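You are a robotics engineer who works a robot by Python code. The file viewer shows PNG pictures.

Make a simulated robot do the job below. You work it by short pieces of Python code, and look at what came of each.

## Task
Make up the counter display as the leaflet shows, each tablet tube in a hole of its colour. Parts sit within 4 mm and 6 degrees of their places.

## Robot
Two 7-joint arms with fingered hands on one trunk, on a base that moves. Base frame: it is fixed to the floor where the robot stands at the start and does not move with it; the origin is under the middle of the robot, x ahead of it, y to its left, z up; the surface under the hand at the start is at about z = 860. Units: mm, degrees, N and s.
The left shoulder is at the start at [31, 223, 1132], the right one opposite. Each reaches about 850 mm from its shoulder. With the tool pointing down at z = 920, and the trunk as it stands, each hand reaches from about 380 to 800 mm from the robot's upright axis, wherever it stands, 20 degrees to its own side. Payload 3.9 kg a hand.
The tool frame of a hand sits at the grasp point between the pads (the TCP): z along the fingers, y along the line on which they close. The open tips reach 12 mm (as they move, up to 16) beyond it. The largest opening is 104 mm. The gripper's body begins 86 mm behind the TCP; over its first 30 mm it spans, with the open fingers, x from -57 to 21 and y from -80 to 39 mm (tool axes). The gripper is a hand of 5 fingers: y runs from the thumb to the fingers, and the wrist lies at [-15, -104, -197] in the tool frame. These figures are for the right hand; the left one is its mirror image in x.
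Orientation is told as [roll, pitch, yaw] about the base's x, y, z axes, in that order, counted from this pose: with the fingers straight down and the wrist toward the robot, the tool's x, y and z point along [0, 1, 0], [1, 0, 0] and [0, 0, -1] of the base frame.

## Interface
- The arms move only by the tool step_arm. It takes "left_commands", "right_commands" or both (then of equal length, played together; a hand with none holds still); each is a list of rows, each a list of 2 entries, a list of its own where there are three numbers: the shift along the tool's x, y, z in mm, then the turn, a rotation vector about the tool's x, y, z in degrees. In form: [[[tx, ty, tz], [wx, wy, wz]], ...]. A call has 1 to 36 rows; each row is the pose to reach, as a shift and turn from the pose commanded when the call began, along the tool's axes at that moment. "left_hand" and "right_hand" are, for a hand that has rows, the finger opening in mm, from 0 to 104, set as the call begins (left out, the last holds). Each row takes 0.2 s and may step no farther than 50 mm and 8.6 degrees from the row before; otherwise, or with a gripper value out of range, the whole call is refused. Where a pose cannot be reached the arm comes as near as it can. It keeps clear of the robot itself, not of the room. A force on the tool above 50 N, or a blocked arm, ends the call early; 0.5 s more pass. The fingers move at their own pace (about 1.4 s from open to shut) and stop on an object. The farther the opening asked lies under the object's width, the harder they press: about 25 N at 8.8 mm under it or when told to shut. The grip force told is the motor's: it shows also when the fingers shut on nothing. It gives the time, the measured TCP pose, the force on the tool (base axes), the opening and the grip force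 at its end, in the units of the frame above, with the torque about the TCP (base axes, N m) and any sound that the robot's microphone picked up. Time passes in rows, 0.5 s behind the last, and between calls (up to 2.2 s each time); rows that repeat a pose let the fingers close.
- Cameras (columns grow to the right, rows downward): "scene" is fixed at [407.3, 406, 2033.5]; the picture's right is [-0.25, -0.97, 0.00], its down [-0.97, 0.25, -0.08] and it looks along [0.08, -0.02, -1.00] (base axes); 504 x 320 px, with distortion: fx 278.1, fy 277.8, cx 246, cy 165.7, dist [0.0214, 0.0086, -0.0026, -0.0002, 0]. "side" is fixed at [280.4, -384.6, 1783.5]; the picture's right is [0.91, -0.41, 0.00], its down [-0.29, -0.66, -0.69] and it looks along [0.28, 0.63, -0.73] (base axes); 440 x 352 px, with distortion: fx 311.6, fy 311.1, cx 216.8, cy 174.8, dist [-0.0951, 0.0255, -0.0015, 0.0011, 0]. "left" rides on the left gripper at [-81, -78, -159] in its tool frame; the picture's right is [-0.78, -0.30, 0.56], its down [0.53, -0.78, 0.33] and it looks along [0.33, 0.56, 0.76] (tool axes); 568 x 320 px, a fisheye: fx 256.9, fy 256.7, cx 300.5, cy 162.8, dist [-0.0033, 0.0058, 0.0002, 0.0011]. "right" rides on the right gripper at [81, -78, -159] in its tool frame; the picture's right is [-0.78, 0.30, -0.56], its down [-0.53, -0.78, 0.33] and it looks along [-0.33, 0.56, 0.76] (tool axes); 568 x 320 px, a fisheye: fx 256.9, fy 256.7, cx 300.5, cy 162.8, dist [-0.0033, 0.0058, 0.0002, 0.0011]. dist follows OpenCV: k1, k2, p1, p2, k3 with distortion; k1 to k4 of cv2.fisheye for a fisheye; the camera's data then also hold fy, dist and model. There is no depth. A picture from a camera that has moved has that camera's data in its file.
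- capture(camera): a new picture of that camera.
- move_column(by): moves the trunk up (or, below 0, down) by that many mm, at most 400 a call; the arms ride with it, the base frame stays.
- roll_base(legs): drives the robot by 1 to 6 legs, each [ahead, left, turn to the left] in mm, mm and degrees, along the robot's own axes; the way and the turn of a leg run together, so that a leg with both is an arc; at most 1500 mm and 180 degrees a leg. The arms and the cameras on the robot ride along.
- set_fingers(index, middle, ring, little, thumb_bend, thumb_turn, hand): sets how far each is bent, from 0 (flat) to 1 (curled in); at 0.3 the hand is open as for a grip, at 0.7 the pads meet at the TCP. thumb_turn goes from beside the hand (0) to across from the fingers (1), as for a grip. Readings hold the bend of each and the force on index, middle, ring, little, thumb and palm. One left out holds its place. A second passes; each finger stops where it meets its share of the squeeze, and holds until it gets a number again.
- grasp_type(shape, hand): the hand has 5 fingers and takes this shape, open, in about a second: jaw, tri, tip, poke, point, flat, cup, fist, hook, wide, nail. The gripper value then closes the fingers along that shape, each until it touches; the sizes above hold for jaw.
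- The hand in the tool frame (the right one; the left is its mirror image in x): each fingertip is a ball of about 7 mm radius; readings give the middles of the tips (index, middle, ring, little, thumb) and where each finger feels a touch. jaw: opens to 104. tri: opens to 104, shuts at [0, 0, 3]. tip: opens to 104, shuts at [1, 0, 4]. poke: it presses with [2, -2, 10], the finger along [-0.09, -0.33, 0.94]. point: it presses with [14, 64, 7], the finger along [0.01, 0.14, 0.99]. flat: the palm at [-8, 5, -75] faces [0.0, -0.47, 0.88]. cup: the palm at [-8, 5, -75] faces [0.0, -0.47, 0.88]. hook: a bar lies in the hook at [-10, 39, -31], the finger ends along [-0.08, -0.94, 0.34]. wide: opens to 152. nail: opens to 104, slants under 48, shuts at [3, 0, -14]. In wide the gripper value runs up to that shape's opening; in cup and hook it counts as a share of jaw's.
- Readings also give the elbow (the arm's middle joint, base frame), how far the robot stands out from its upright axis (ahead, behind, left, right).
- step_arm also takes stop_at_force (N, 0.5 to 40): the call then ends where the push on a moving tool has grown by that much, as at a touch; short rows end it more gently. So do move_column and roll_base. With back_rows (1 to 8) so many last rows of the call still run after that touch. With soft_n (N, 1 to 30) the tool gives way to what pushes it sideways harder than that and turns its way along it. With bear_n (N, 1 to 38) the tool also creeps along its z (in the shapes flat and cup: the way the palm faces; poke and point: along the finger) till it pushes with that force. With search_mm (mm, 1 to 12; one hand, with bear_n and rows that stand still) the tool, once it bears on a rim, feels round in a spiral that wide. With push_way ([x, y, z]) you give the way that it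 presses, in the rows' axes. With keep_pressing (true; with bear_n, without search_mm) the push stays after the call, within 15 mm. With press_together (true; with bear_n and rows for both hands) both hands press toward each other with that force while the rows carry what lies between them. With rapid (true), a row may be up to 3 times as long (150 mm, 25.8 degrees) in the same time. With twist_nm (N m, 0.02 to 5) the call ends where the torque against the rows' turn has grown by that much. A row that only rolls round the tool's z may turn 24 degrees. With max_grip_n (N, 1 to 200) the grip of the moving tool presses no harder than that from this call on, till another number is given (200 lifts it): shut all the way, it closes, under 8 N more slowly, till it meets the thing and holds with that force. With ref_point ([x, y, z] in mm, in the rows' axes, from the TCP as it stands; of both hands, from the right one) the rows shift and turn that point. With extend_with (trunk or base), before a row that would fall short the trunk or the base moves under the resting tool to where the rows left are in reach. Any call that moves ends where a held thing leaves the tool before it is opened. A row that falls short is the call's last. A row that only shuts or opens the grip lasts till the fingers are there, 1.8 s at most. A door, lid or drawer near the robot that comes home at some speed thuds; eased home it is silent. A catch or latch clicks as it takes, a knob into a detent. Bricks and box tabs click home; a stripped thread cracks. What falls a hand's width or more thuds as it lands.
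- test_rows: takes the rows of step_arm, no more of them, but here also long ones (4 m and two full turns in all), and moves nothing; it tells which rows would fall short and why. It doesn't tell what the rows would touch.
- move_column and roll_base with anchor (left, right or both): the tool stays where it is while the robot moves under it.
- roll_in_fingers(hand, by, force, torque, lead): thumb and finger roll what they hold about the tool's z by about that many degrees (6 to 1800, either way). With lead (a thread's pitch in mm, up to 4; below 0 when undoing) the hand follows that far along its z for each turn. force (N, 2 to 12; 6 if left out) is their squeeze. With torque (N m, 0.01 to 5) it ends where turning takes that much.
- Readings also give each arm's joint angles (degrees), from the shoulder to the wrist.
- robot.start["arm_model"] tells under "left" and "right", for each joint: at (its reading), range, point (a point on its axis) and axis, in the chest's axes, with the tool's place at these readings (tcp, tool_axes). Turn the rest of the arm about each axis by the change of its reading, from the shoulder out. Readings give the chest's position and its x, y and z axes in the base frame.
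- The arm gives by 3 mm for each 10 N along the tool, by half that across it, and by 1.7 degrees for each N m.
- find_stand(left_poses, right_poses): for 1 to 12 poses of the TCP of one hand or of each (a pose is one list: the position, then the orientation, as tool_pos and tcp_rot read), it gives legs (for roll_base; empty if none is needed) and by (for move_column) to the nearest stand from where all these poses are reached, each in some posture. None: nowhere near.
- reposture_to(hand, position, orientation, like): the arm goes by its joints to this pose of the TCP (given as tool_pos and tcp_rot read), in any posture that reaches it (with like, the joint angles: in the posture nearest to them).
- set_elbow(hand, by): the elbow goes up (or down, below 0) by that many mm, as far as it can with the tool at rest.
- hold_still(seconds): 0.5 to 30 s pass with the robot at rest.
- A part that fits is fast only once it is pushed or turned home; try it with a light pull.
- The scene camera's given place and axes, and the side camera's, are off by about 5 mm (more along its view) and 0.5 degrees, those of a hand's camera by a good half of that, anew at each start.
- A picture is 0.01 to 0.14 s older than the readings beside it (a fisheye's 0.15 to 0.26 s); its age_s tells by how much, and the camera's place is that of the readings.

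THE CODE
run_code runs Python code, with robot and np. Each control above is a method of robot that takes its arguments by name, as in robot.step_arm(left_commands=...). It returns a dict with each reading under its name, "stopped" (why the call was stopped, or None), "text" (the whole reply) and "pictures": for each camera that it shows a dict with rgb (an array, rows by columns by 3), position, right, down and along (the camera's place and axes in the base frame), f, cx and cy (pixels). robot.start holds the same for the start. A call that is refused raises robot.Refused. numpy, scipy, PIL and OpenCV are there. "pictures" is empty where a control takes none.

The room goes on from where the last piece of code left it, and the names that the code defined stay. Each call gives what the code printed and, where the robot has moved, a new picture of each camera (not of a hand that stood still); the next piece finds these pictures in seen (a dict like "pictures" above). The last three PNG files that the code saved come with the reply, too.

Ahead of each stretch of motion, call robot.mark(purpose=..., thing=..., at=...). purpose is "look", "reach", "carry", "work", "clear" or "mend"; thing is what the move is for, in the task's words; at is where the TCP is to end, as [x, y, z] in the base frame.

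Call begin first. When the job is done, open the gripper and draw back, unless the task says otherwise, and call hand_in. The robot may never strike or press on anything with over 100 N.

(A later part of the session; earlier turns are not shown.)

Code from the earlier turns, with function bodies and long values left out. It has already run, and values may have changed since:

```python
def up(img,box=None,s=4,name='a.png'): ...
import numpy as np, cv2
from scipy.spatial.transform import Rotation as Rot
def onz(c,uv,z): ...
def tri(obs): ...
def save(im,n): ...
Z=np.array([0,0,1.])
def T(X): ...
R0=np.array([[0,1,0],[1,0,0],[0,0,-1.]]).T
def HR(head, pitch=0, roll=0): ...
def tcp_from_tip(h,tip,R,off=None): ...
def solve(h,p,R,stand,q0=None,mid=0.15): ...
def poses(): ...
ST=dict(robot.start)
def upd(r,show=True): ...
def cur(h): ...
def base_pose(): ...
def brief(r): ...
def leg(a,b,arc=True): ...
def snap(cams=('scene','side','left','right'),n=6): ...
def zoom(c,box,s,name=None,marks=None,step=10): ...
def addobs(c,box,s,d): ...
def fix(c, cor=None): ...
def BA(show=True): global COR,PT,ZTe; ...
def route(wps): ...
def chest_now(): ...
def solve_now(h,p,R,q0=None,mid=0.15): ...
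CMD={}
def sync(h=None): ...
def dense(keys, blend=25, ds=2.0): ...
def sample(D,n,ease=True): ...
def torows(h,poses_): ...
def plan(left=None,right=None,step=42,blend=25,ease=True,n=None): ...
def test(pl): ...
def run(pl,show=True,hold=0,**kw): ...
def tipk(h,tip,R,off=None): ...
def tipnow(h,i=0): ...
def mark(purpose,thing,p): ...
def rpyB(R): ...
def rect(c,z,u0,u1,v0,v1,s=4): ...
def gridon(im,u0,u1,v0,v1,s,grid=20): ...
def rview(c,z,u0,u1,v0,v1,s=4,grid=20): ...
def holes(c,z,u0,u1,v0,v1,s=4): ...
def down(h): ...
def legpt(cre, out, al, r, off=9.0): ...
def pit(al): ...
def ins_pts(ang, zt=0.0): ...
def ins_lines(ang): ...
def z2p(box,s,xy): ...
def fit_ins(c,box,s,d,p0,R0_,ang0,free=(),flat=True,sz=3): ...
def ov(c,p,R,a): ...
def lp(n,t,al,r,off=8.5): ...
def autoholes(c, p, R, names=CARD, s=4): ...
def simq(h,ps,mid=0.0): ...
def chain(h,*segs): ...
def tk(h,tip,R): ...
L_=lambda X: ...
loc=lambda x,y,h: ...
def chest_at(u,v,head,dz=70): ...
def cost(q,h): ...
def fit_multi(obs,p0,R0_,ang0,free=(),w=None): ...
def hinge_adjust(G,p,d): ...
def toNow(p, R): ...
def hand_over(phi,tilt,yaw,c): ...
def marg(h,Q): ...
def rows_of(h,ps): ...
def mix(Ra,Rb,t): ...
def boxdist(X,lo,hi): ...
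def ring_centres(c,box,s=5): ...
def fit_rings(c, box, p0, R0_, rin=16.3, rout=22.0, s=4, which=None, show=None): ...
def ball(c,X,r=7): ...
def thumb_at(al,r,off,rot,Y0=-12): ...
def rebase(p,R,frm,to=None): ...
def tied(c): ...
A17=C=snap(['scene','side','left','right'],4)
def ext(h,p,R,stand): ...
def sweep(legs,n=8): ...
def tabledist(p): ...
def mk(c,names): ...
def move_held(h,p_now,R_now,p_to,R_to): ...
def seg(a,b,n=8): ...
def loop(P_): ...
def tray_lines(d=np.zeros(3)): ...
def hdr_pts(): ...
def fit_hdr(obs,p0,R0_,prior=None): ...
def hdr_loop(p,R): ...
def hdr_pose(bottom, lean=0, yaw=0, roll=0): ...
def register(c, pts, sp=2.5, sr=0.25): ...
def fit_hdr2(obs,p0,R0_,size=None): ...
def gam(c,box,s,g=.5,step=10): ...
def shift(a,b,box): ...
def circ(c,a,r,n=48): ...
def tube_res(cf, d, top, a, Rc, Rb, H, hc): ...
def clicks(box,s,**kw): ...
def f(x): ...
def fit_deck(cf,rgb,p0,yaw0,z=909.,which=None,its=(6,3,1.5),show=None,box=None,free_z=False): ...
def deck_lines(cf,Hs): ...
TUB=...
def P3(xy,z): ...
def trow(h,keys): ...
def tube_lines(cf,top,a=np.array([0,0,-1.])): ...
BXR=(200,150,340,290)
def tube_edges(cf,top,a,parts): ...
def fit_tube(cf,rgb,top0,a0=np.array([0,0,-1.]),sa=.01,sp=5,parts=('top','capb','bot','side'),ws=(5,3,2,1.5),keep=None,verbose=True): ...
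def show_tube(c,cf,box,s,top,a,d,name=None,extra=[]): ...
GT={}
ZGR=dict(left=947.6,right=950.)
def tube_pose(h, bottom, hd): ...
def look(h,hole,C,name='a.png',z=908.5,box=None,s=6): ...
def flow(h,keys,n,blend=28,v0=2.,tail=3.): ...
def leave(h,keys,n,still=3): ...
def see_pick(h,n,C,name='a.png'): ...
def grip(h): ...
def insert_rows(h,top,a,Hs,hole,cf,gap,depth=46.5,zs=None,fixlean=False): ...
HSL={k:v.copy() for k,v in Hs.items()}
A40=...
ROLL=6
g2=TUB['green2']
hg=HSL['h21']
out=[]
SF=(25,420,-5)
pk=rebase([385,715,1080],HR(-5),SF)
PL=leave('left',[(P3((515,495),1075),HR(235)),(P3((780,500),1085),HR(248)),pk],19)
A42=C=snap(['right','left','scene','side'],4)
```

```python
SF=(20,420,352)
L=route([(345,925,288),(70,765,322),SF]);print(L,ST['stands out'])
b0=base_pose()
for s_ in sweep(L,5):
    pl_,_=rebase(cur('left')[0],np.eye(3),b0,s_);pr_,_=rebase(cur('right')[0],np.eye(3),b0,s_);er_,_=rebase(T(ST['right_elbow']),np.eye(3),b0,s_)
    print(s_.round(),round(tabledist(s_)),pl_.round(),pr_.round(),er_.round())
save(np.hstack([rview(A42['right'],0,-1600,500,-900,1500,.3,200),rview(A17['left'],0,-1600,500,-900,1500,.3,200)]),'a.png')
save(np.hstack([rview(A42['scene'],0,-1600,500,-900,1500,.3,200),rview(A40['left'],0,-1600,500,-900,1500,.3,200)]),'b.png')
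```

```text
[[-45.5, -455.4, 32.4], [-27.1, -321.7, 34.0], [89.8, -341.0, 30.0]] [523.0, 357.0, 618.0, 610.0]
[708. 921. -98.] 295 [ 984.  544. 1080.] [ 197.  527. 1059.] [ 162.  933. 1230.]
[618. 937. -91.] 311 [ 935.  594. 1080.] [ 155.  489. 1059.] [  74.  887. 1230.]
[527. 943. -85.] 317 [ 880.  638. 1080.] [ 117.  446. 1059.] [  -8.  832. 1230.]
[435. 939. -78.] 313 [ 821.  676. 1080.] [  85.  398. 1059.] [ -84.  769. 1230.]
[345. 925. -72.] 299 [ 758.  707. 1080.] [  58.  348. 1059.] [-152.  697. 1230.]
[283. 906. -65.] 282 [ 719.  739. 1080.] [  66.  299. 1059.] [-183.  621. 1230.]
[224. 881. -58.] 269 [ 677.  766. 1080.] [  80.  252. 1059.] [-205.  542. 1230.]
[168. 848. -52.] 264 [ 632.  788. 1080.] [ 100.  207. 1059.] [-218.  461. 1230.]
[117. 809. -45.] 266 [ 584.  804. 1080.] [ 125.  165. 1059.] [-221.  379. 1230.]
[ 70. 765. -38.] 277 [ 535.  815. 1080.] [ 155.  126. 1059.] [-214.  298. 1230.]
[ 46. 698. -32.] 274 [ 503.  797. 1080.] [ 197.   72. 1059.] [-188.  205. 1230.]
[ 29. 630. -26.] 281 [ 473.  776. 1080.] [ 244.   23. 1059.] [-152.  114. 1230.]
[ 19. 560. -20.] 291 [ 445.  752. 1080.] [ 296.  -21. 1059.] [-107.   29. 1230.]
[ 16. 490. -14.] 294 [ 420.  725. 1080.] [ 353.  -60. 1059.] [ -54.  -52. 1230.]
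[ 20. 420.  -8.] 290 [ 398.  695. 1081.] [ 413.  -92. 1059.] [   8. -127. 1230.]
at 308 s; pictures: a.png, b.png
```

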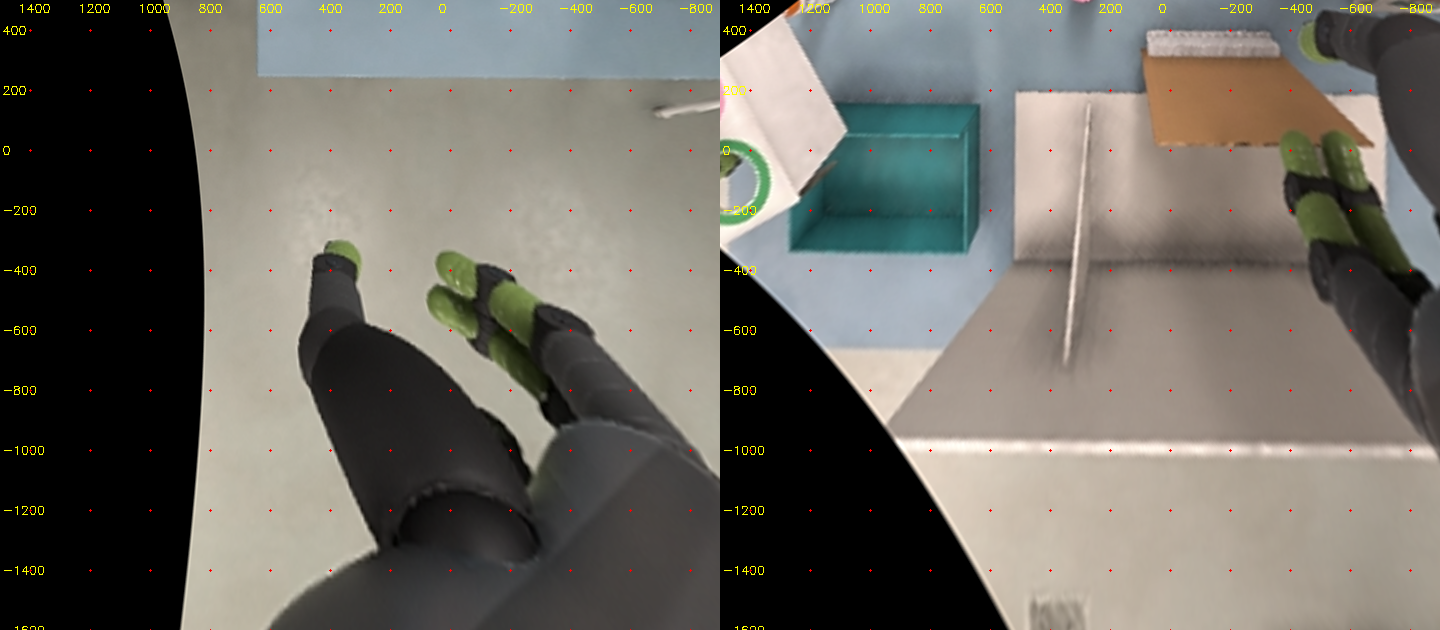

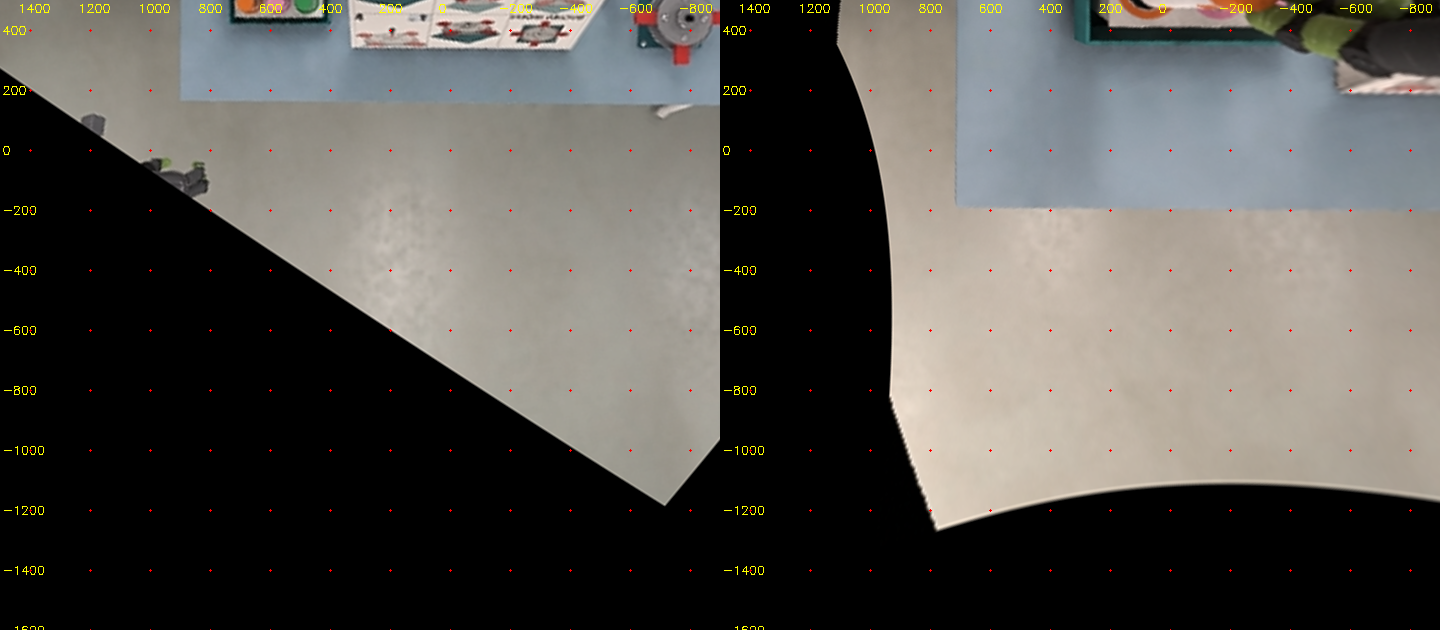

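```python
SF=(20,420,351)
L=route([(335,940,288),(50,780,322),SF]);print(L,min(tabledist(s_) for s_ in sweep(L)))
mark('reach','green tube',P3(g2,950))
r=upd(robot.roll_base(legs=L));sync()
A43=C=snap(['scene','side','left','right'],4)
up(C['right'],None,2,'a.png');up(C['left'],None,2,'b.png')
zoom(C['side'],(200,200,330,330),8,'c.png',tube_lines(fix(C['side']),P3(g2,952)))
```

```text
[[-61.0, -465.1, 32.4], [-32.9, -330.1, 34.0], [117.3, -345.8, 29.0]] 285.60870018442824
t=315.4 stopped=None base=[  7.8 421.6 -10.2]
left p=[ 396.8  679.2 1079.8] hpr=[-10.3  -0.2   0.2] F=[-0.6  0.4 -0.8] w=36.5 ff=[0.0, 0.0, 0.0, 0.0, 0.0, 0.0] q=[ 94.  91. -74. 140.  76. -78.  50.]
right p=[ 382.7 -106.5 1058.7] hpr=[-10.5   0.3   0.2] F=[-0.1  0.6  0.4] w=33.5 ff=[0.0, 0.1, 0.0, 0.0, 0.0, 0.0] q=[ 130.   83. -123.  103.   83.  -60.   22.]
at 315 s; pictures: scene, right, left, side, a.png, b.png, c.png
```

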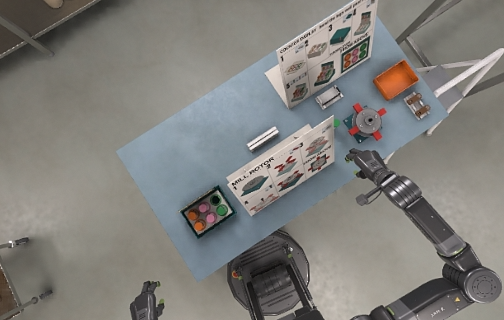

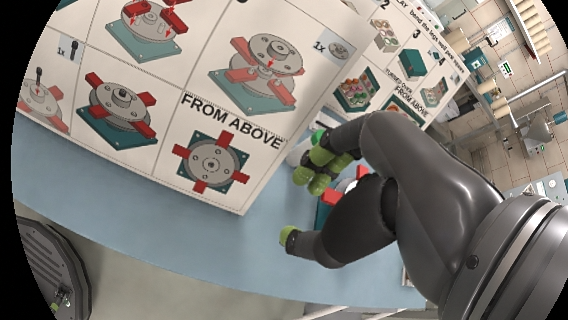

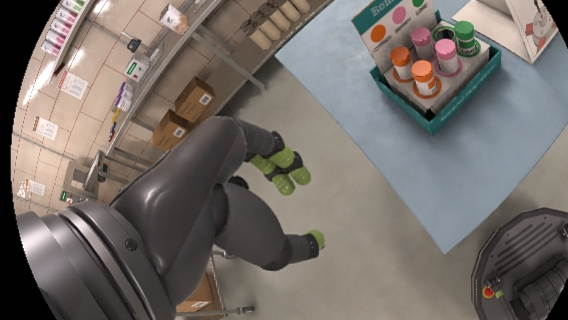

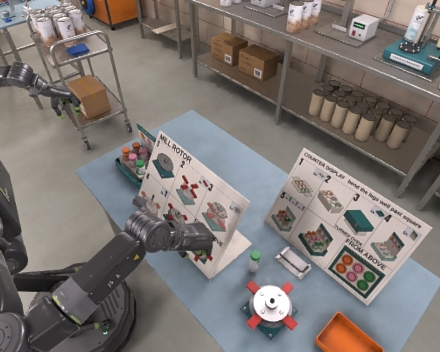

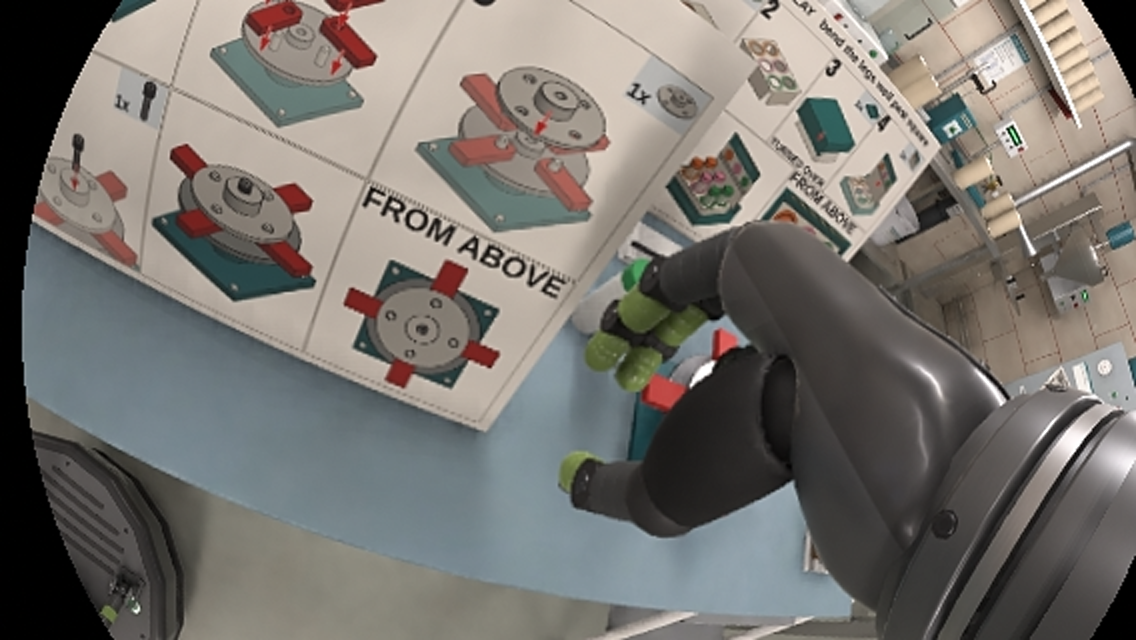

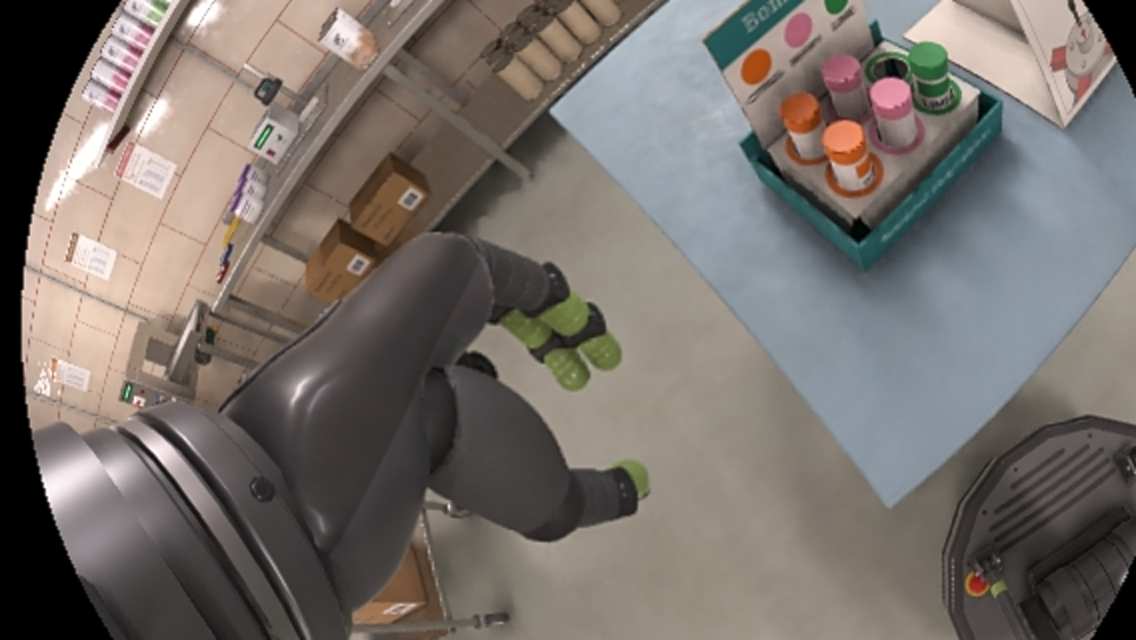

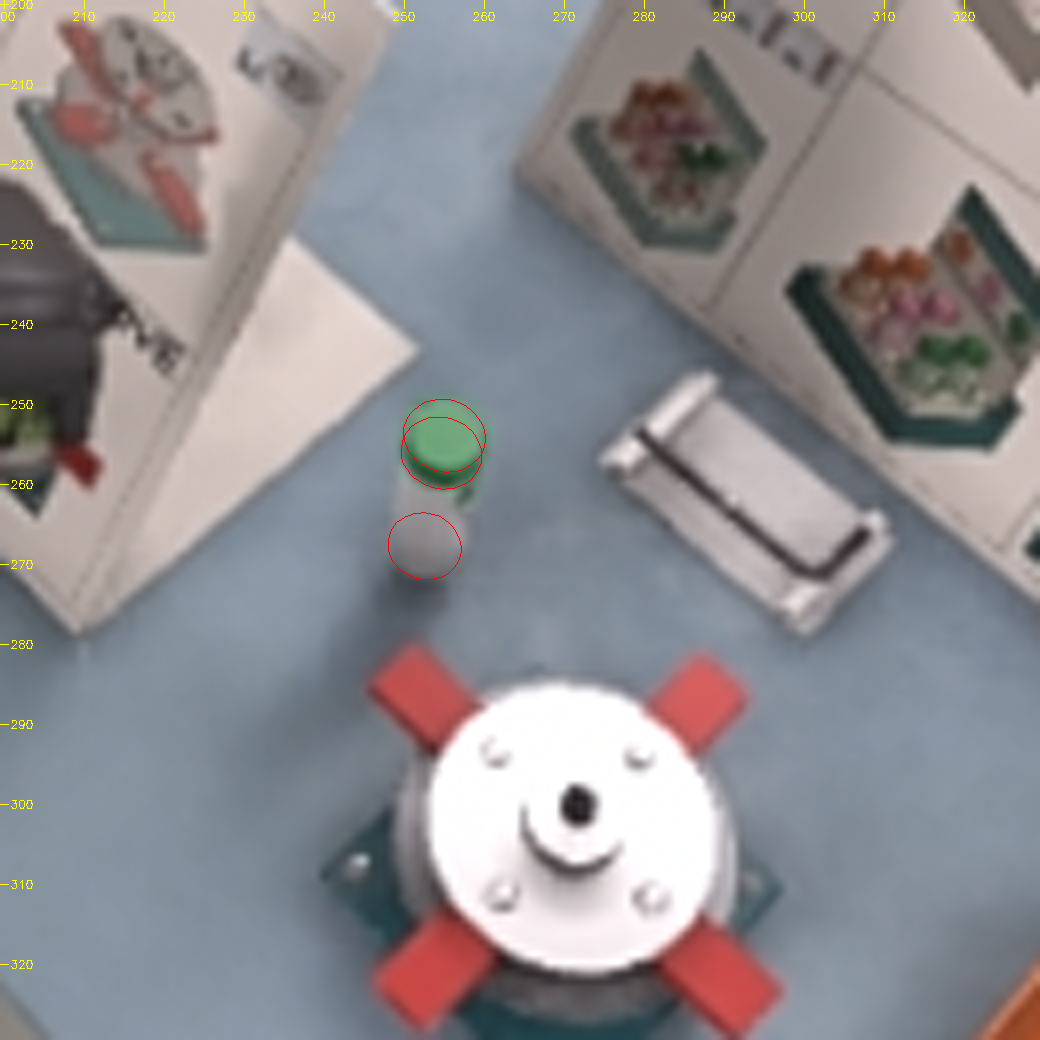

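```python
import inspect
print(cur('right'),CMD['right'])
keys=[((480,-187,1030),HR(340,0,ROLL)),(P3(g2,1000),HR(340,0,ROLL)),(P3(g2,950),HR(340,0,ROLL)),(P3(g2,1010),HR(340,0,ROLL)),
((420,-170,1050),HR(335,0,ROLL)),((410,100,1060),HR(320,0,ROLL)),((420,340,1065),HR(305,0,ROLL)),(P3(hg,1065),HR(294,0,ROLL)),(P3(hg,1010),HR(294,0,ROLL)),(P3(hg,952),HR(294,0,ROLL))]
keys=[(np.array(p,float),R) for p,R in keys]
trow('right',keys)
C=snap(n=4)
from PIL import Image
for k in ('scene','side','right'):
    Image.fromarray(np.clip(C[k]['rgb'],0,255).astype(np.uint8)).resize((C[k]['rgb'].shape[1]*2,C[k]['rgb'].shape[0]*2),Image.LANCZOS).save(k+'.png')
print(ST['right_width'], [k for k in ST.keys()])
```

```text
(array([ 382.68, -106.54, 1058.7 ]), array([[ 0.18,  0.98, -0.  ],
       [ 0.98, -0.18,  0.  ],
       [ 0.  , -0.01, -1.  ]])) (array([ 382.68, -106.54, 1058.7 ]), array([[ 0.18,  0.98, -0.  ],
       [ 0.98, -0.18,  0.  ],
       [ 0.  , -0.01, -1.  ]]))
right every row is in reach
33.5 ['stopped', 'text', 'time', 'left_tool_pos', 'left_tcp_rot', 'left_wrist_force', 'left_ft_torque', 'left_width', 'left_finger_force', 'left_shape', 'left_bend', 'left_finger forces', 'left_fingertips', 'left_joint angles', 'left_elbow', 'right_tool_pos', 'right_tcp_rot', 'right_wrist_force', 'right_ft_torque', 'right_width', 'right_finger_force', 'right_shape', 'right_bend', 'right_finger forces', 'right_fingertips', 'right_joint angles', 'right_elbow', 'trunk travel left (down, up)', 'robot x, y, heading', 'stands out', 'chest position', 'chest axes', 'pictures', 'arm_model', 'left_mean force', 'right_mean force', 'left hand out of reach, approached as far as the arm can', "left joints allow a turn about the tool's z of", "right joints allow a turn about the tool's z of", 'left_touch',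 'stopped in row 13 (left hand)', 'left_still pressing with', 'right_touch', 'stopped in row 17 (right hand)', 'stopped in row 8 (right hand)', 'stopped in row 18 (left hand)', 'stopped in row 16 (left hand)']
at 315 s; pictures: scene, side, scene.png, side.png, right.png
```

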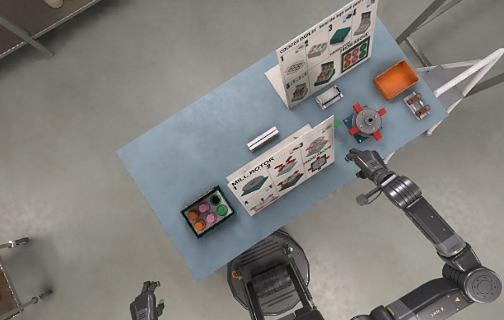

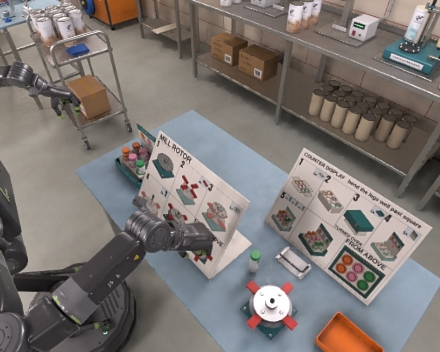

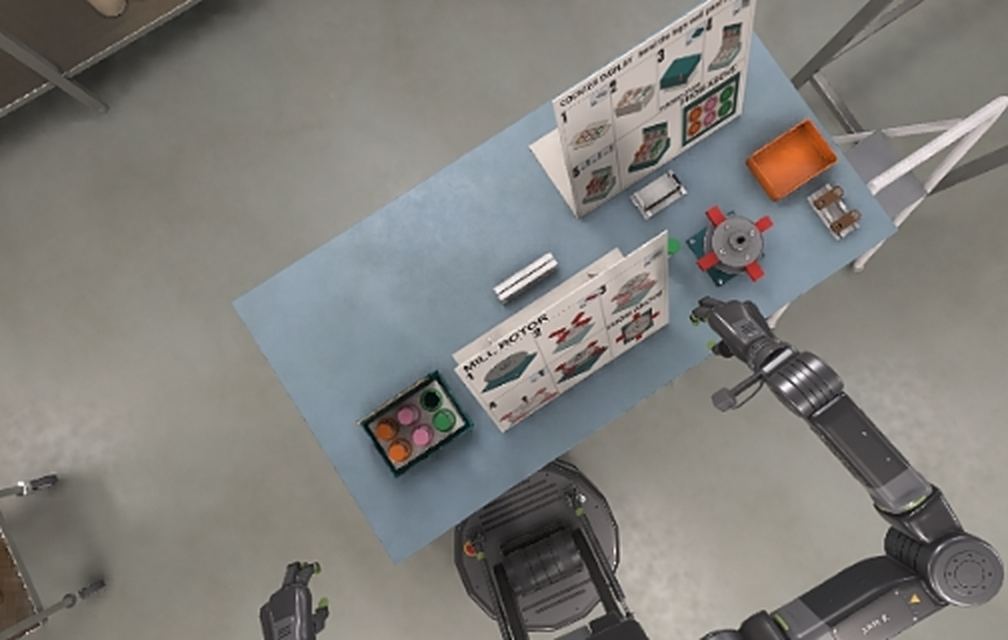

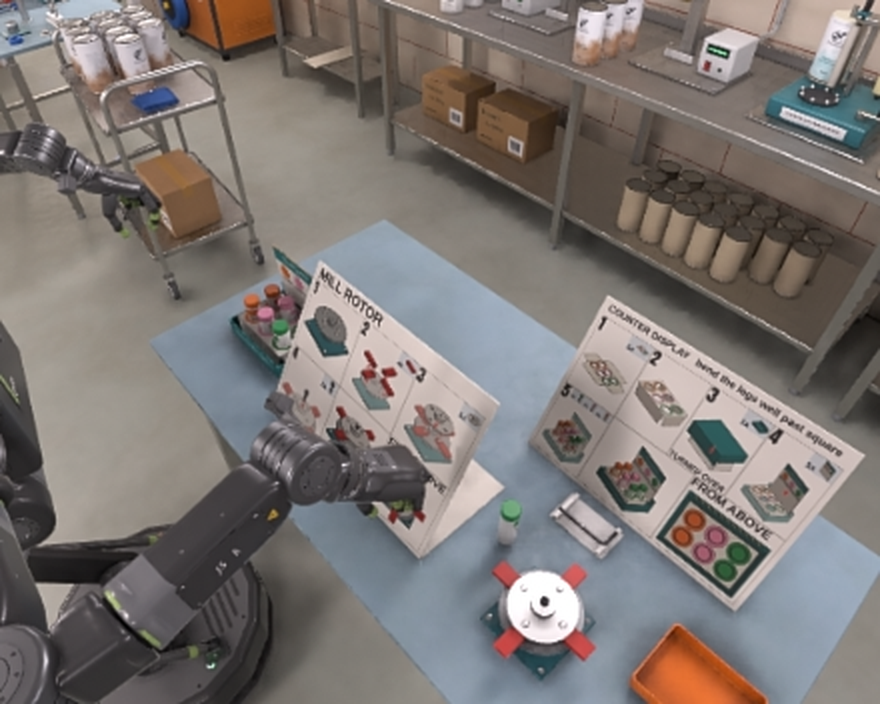

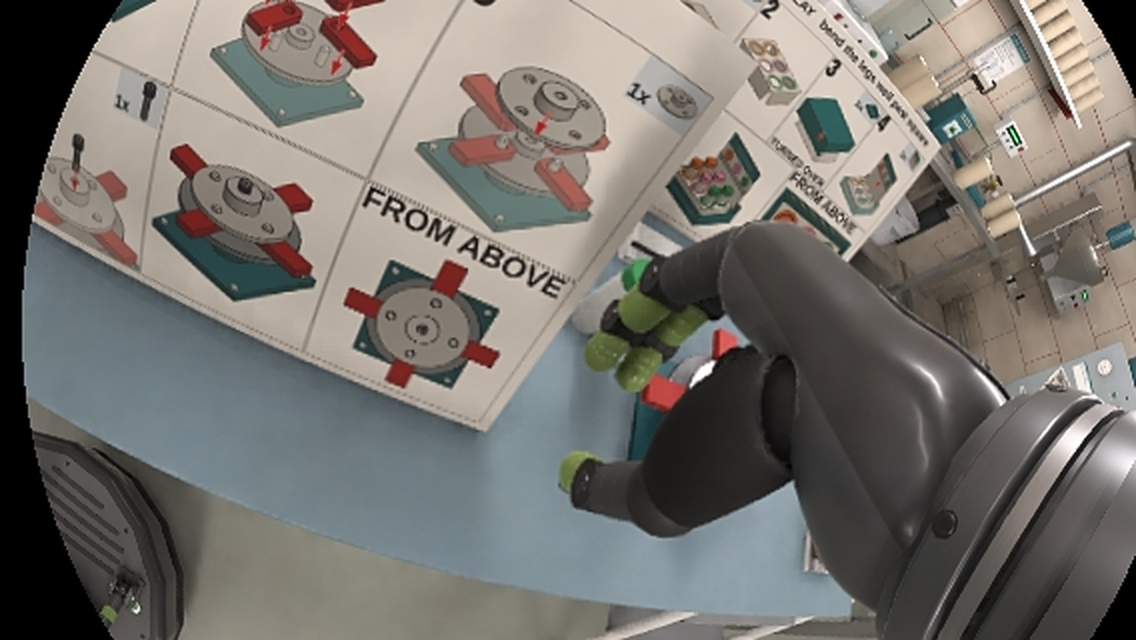

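```python
sc,sd=fix(C['scene']),fix(C['side'])
for a,b in [((704,262),(505,574)),((714,213),(574,577)),((757,272),(508,643)),((766,222),(582,648)),((740,240),(544,600)),((666,229),(499,403))]:
    X,e=tri([(sc,np.array(a)/2-.25),(sd,np.array(b)/2-.25)]);print(X.round(),e)
print(onz(sd,np.array([511,508])/2-.25,951))
pl=plan(right=[((470,-178,1032),HR(340,0,ROLL)),(P3(g2,1005),HR(340,0,ROLL)),(P3(g2,962),HR(340,0,ROLL))],step=32,blend=25)
for p,R in pl['right']: print(p.round())
```

```text
[ 479. -241.  906.] [0.8, 0.8]
[ 549. -315.  908.] [2.5, 2.5]
[ 404. -313.  918.] [0.5, 0.5]
[ 475. -387.  915.] [2.5, 2.5]
[ 477. -311.  940.] [0.2, 0.2]
[ 567. -124. 1127.] [0.8, 0.8]
[[ 543.81 -186.67  951.  ]]
[ 390. -112. 1057.]
[ 407. -126. 1051.]
[ 429. -145. 1044.]
[ 452. -163. 1038.]
[ 476. -177. 1030.]
[ 502. -182. 1020.]
[ 529. -185. 1009.]
[ 542. -187.  988.]
[ 542. -187.  969.]
[ 542. -187.  962.]
at 315 s; pictures: none, as the robot has not moved
```

```python
pl=plan(right=[((470,-178,1032),HR(340,0,ROLL)),(P3(g2,1008),HR(340,0,ROLL)),(P3(g2,951),HR(340,0,ROLL))],step=28,blend=22)
mark('reach','green tablet tube',P3(g2,950))
r=run(pl,right_hand=56)
C=snap(['right'],4);A44=C
see_pick('right','green2',C)
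```

```text
t=318.9 stopped=None base=[  7.8 421.6 -10.2]
left p=[ 396.7  680.5 1080. ] hpr=[-10.3  -0.2   0.1] F=[0.5 0.2 0.1] w=36.5 ff=[0.0, 0.0, 0.0, 0.0, 0.1, 0.0] q=[ 94.  91. -74. 140.  76. -78.  50.]
right p=[ 544.6 -187.4  949.8] hpr=[-19.8  -0.1   6. ] F=[0.6 0.1 0.3] w=54.5 ff=[0.1, 0.1, 0.0, 0.0, 0.1, 0.0] q=[  94.   51. -112.   46.  110.  -40.    2.]
right joints allow a turn about the tool's z of: [70.0, -20.0]
tube top [ 543.8 -190.6  955.2] bottom [ 543.6 -190.2  865.3] n 69 med px 0.04
right top in tool [-2.7  0.4 -5.7] [-0.1  -0.01  0.99]
at 319 s; pictures: scene, right, side, a.png
```

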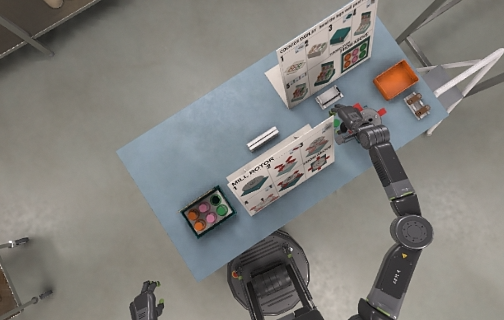

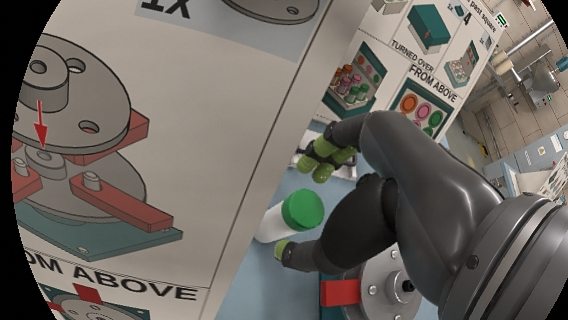

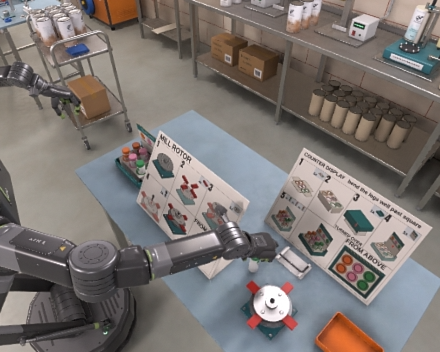

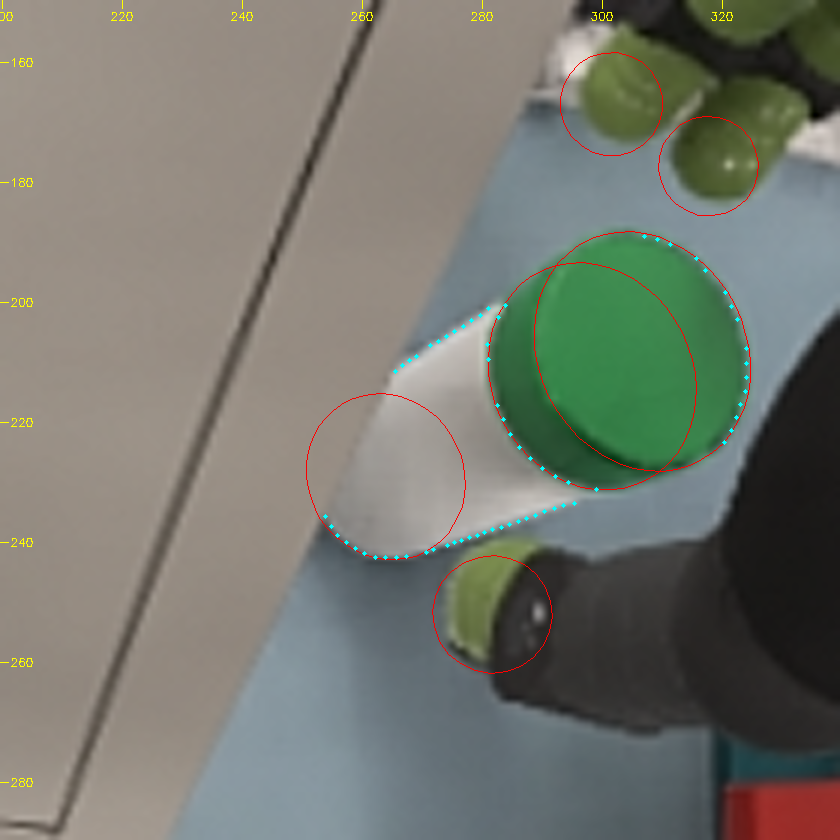

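```python
ok=grip('right');print(ok)
C=snap(['right'],3)
cf=fix(tied(C['right']));p,R=cur('right');top,a,d=fit_tube(cf,C['right']['rgb'],p+R@GT['right'][0],R@GT['right'][1],sa=3)
show_tube(C['right'],cf,BXR,6,top,a,d,'a.png',[])
print(a,ST['right_fingertips'],ST['right_wrist_force'])
```

```text
right 27.2 [5.3, 4.0, 0.0, 0.0, 9.3, 0.0] [ 543.  -190.6  950.5]
tube top [ 545.9 -189.   955.3] bottom [ 542.8 -189.   865.4] n 71 med px 0.02
top in tool [ 3.   2.2 -4.5] [-0.12 -0.03  0.99]
True
tube top [ 545.8 -188.9  955.4] bottom [ 542.8 -189.   865.5] n 75 med px 0.02
[-0.03 -0.   -1.  ] [[8.7, 21.1, 3.5], [-9.2, 18.9, 3.6], [-23.6, -7.1, -63.7], [-35.4, -7.1, -67.3], [-0.2, -18.0, 1.9]] [0.0, 0.6, 0.1]
at 321 s; pictures: scene, right, side, a.png
```

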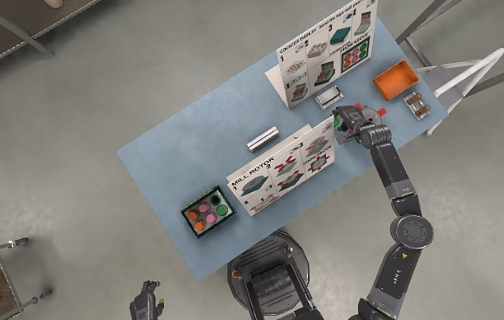

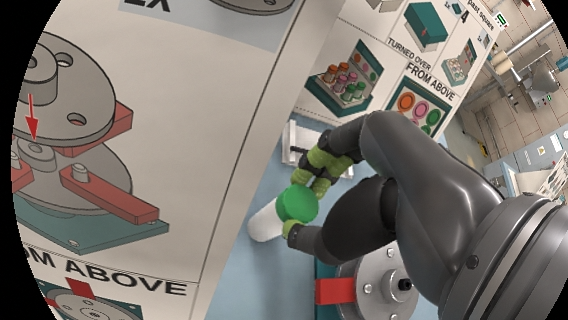

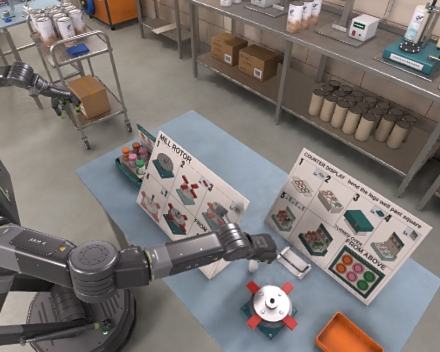

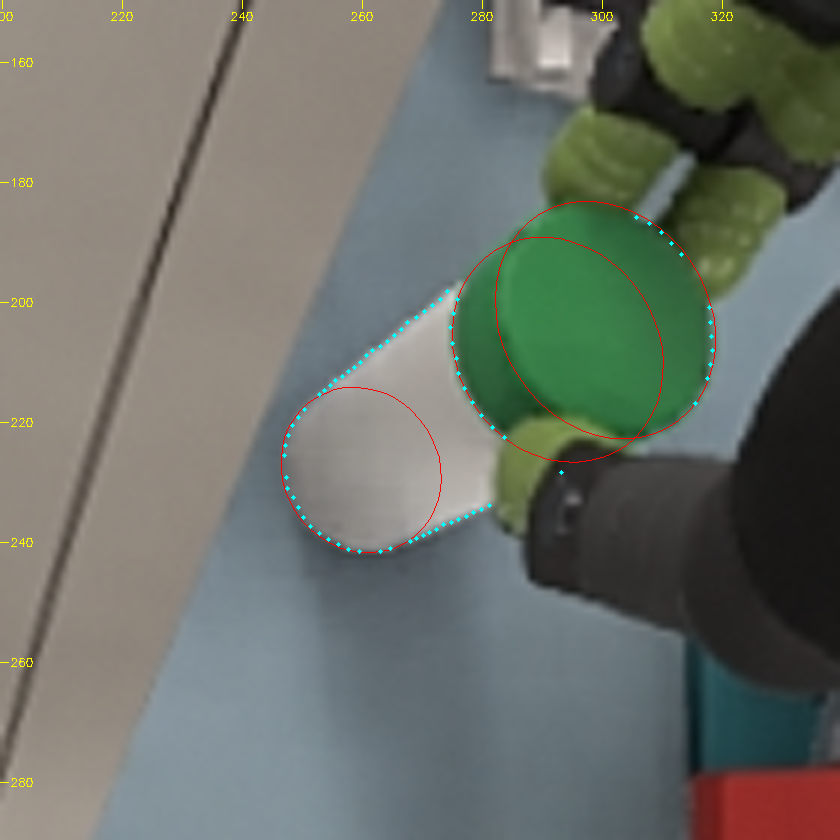

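```python
kend=tube_pose('right',HSL['h21']*[1,1,0]+[0,0,923],294)
print(kend[0].round(1),Rot.from_matrix(kend[1]@R0.T).as_euler('ZYX',degrees=True).round(1))
p0,Rr=CMD['right']
keys=[(p0+Z*70,Rr),((420,-178,1052),HR(335,0,ROLL)),((412,100,1060),HR(320,0,ROLL)),((422,345,1065),HR(304,0,ROLL)),(P3(kend[0],1065),kend[1]),kend]
pl=plan(right=keys,step=36,blend=32)
test(pl)
for p,R in pl['right']: print(p.round(),Rot.from_matrix(R@R0.T).as_euler('ZYX',degrees=True).round(1))
```

```text
[ 552.5  375.6 1008. ] [-66.1  -2.    6.6]
28 rows: every row is in reach
right fingertips at the last pose, as now bent (base frame): [[422.0, 526.0, 1005.0], [408.0, 515.0, 1004.0], [372.0, 520.0, 1067.0], [362.0, 512.0, 1070.0], [388.0, 549.0, 1005.0]]
[ 542. -191.  964.] [-20.   0.   6.]
[ 542. -191.  991.] [-20.   0.   6.]
[ 532. -190. 1019.] [-20.4  -0.    6. ]
[ 505. -187. 1032.] [-21.5   0.    6. ]
[ 471. -183. 1040.] [-22.9   0.    6. ]
[ 438. -178. 1048.] [-24.3   0.    6. ]
[ 421. -159. 1052.] [-26.   0.   6.]
[ 418. -125. 1054.] [-27.8   0.    6. ]
[ 417.  -90. 1055.] [-29.7   0.    6. ]
[ 416.  -55. 1056.] [-31.6   0.    6. ]
[ 415.  -20. 1057.] [-33.5   0.    6. ]
[ 414.   14. 1058.] [-35.4   0.    6. ]
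[ 413.   49. 1059.] [-37.3   0.    6. ]
[ 413.   84. 1060.] [-39.2   0.    6. ]
[ 413.  119. 1060.] [-41.3   0.    6. ]
[ 414.  154. 1061.] [-43.5   0.    6. ]
[ 416.  189. 1062.] [-45.8   0.    6. ]
[ 417.  224. 1063.] [-48.1   0.    6. ]
[ 418.  259. 1063.] [-50.4   0.    6. ]
[ 420.  294. 1064.] [-52.7   0.    6. ]
[ 423.  328. 1065.] [-55.  -0.   6.]
[ 442.  348. 1065.] [-57.5  -0.3   6.1]
[ 475.  357. 1065.] [-60.1  -0.8   6.2]
[ 509.  365. 1065.] [-62.7  -1.3   6.4]
[ 539.  373. 1061.] [-65.1  -1.8   6.6]
[ 552.  376. 1040.] [-66.1  -2.    6.6]
[ 552.  376. 1016.] [-66.1  -2.    6.6]
[ 552.  376. 1008.] [-66.1  -2.    6.6]
at 321 s; pictures: scene, side
```

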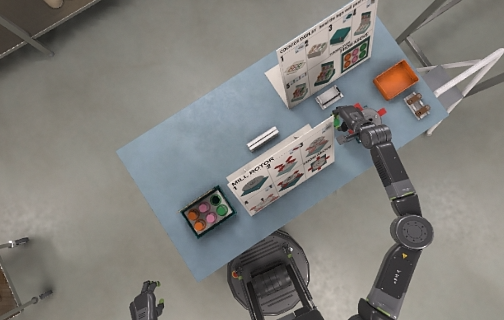

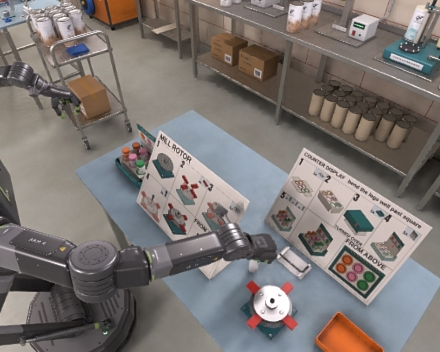

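```python
P_=pl['right'][:-4]+[(np.array([536,372.5,1064.]),pl['right'][-4][1])]+[(kend[0]+np.array(d,float),kend[1]) for d in [(-3,-.5,48),(0,0,33),(0,0,18),(0,0,6),(0,0,0)]]
mark('carry','green tablet tube',kend[0]-Z*57)
r=run({'right':P_})
C=snap(n=4);A45=C
top,a,Hs,cf=look('right','h21',C)
print('true gap est',cur('right')[0][2]-ZGR['right']-47.5-1.3)
```

```text
t=327.6 stopped=None base=[  7.8 421.6 -10.2]
left p=[ 398.4  682.3 1078.8] hpr=[-10.3  -0.2   0.1] F=[-0.4 -0.8 -0.2] w=36.5 ff=[0.0, 0.1, 0.1, 0.0, 0.0, 0.1] q=[ 94.  91. -74. 140.  76. -78.  50.]
right p=[ 552.4  374.8 1008.5] hpr=[-65.8  -1.8   6.4] F=[-0.2  0.7 -0.5] w=24.4 ff=[6.9, 4.7, 0.0, 0.1, 9.3, 0.0] q=[  96.   -7.  -98.   65.   64. -103.  127.]
right_touch: [[7.0, 16.3, 4.0], [-5.0, 15.4, 4.2], -, -, [0.9, -14.0, 3.1]]
right joints allow a turn about the tool's z of: [40.0, -190.0]
tube top [ 554.9  373.2 1012.5] bottom [556.3 374.4 922.6] n 74 med px 0.21
in tool [ 2.1  2.7 -3.7] [-0.09 -0.04  0.99] before [ 3.   2.2 -4.5] [-0.12 -0.03  0.99]
deck [528.72 424.65   0.2    2.07  23.42] n 141 med mm 0.02
bottom-hole [ 3.3  1.9 12. ] lean deg [0.9 0.8] view [-0.07 -0.42]
true gap est 9.2
at 328 s; pictures: scene, right, side, a.png
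```

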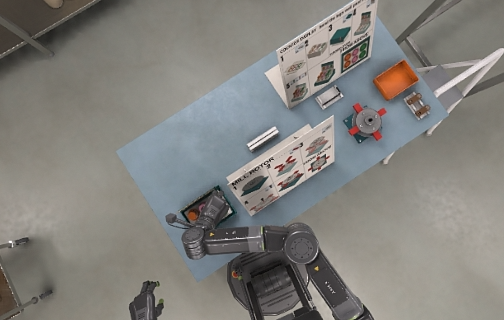

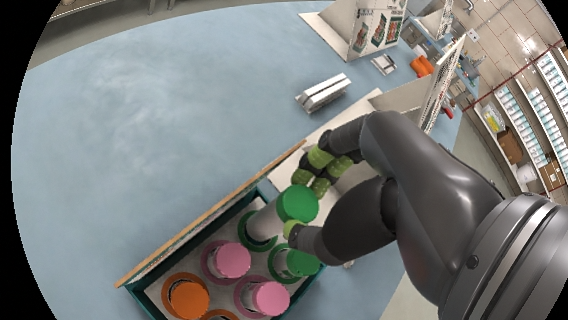

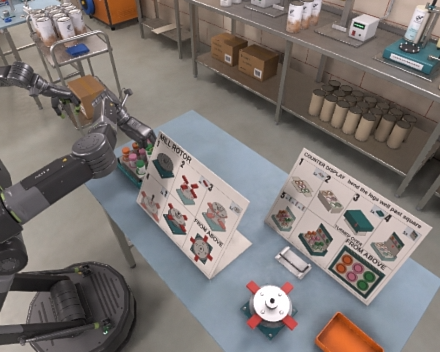

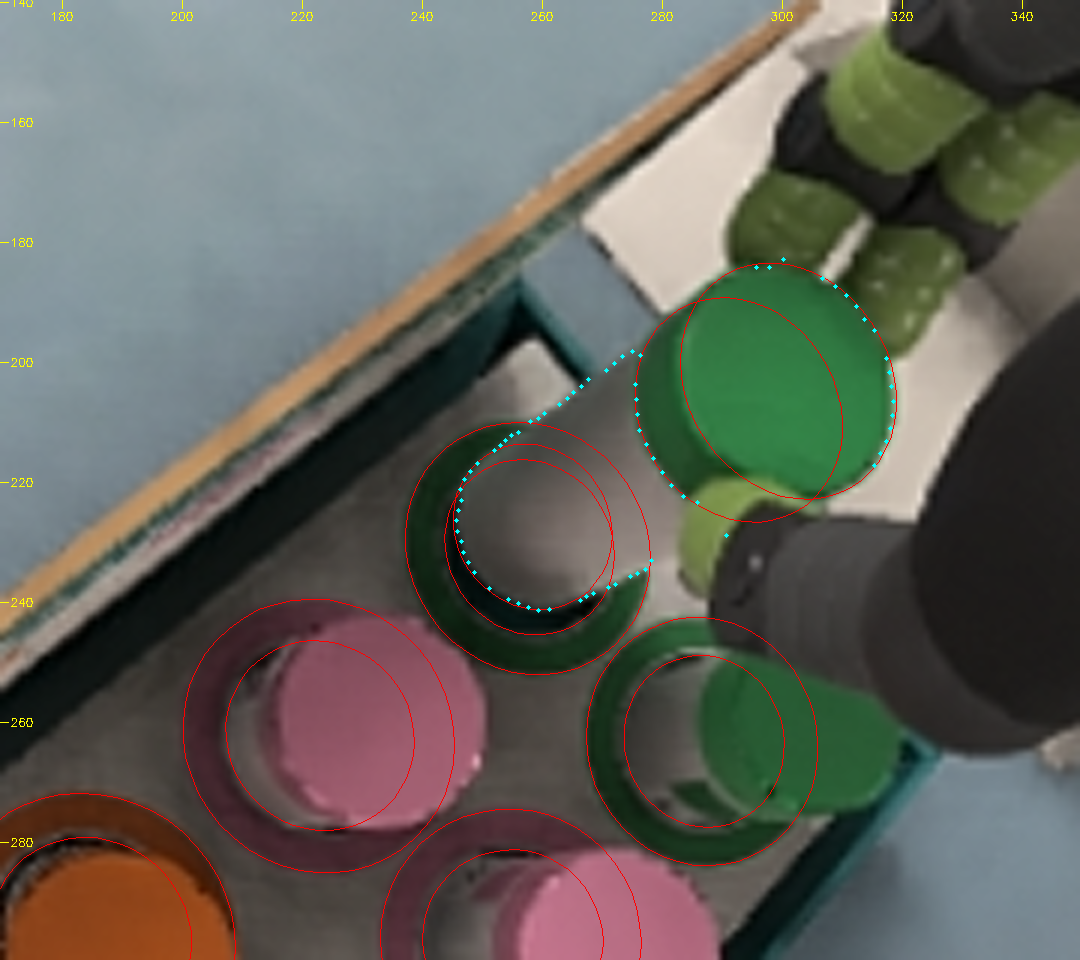

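```python
top,a,Hs,cf=look('right','h21',snap(['right'],6))
P_=insert_rows('right',top,a,Hs,'h21',cf,9,depth=45.5)
print(np.round([p for p,R in P_],1))
mark('carry','green tablet tube',P_[-1][0])
r=run({'right':P_},stop_at_force=3.5)
C=snap(n=4);A46=C
top,a,Hs,cf=look('right','h21',C)
print('height over pick',cur('right')[0][2]-ZGR['right'])
```

```text
tube top [ 554.9  373.1 1012.4] bottom [556.3 374.4 922.5] n 72 med px 0.2
in tool [ 2.   2.7 -3.6] [-0.09 -0.04  0.99] before [ 3.   2.2 -4.5] [-0.12 -0.03  0.99]
deck [528.7  424.63   0.18   1.95  23.43] n 140 med mm 0.02
bottom-hole [ 3.3  1.9 12. ] lean deg [0.9 0.8] view [-0.07 -0.42]
offset [3.1 0.6 9. ]
[[ 549.4  375.  1006. ]
 [ 549.4  375.  1004. ]
 [ 549.4  375.  1002.5]
 [ 549.4  375.  1001. ]
 [ 549.4  375.   999.5]
 [ 549.4  375.   998. ]
 [ 549.4  375.   996. ]
 [ 549.4  375.   993. ]
 [ 549.4  375.   988. ]
 [ 549.4  375.   983. ]
 [ 549.4  375.   978. ]
 [ 549.4  375.   973. ]
 [ 549.4  375.   968. ]
 [ 549.4  375.   963. ]
 [ 549.4  375.   959. ]
 [ 549.4  375.   956. ]
 [ 549.4  375.   954. ]
 [ 549.4  375.   953.5]]
t=331.7 stopped=None base=[  7.8 421.6 -10.2]
left p=[ 398.2  682.2 1078.9] hpr=[-10.3  -0.2   0.1] F=[-1.  -0.6  0.2] w=36.5 ff=[0.0, 0.0, 0.1, 0.0, 0.0, 0.0] q=[ 94.  91. -74. 140.  76. -78.  50.]
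right p=[549.9 373.8 953.7] hpr=[-66.4  -1.9   6.4] F=[-0.4 -0.7  1.8] w=24.6 ff=[7.6, 4.6, 0.0, 0.0, 9.7, 0.0] q=[  88.   -7.  -97.   65.   56. -103.  129.]
right_touch: [[7.1, 16.6, 3.6], [-4.9, 14.7, 4.6], -, -, [-0.2, -14.7, 2.6]]
right joints allow a turn about the tool's z of: [40.0, -110.0]
tube top [553.  373.  957.8] bottom [554.3 374.  867.9] n 47 med px 0.15
in tool [ 2.9  2.1 -3.7] [-0.09 -0.04  0.99] before [ 3.   2.2 -4.5] [-0.12 -0.03  0.99]
deck [528.78 425.22   0.2    1.45  23.46] n 110 med mm 0.01
bottom-hole [  1.3   0.9 -42. ] lean deg [0.9 0.6] view [-0.07 -0.42]
height over pick 3.2000000000000455
at 332 s; pictures: scene, right, side, a.png
```

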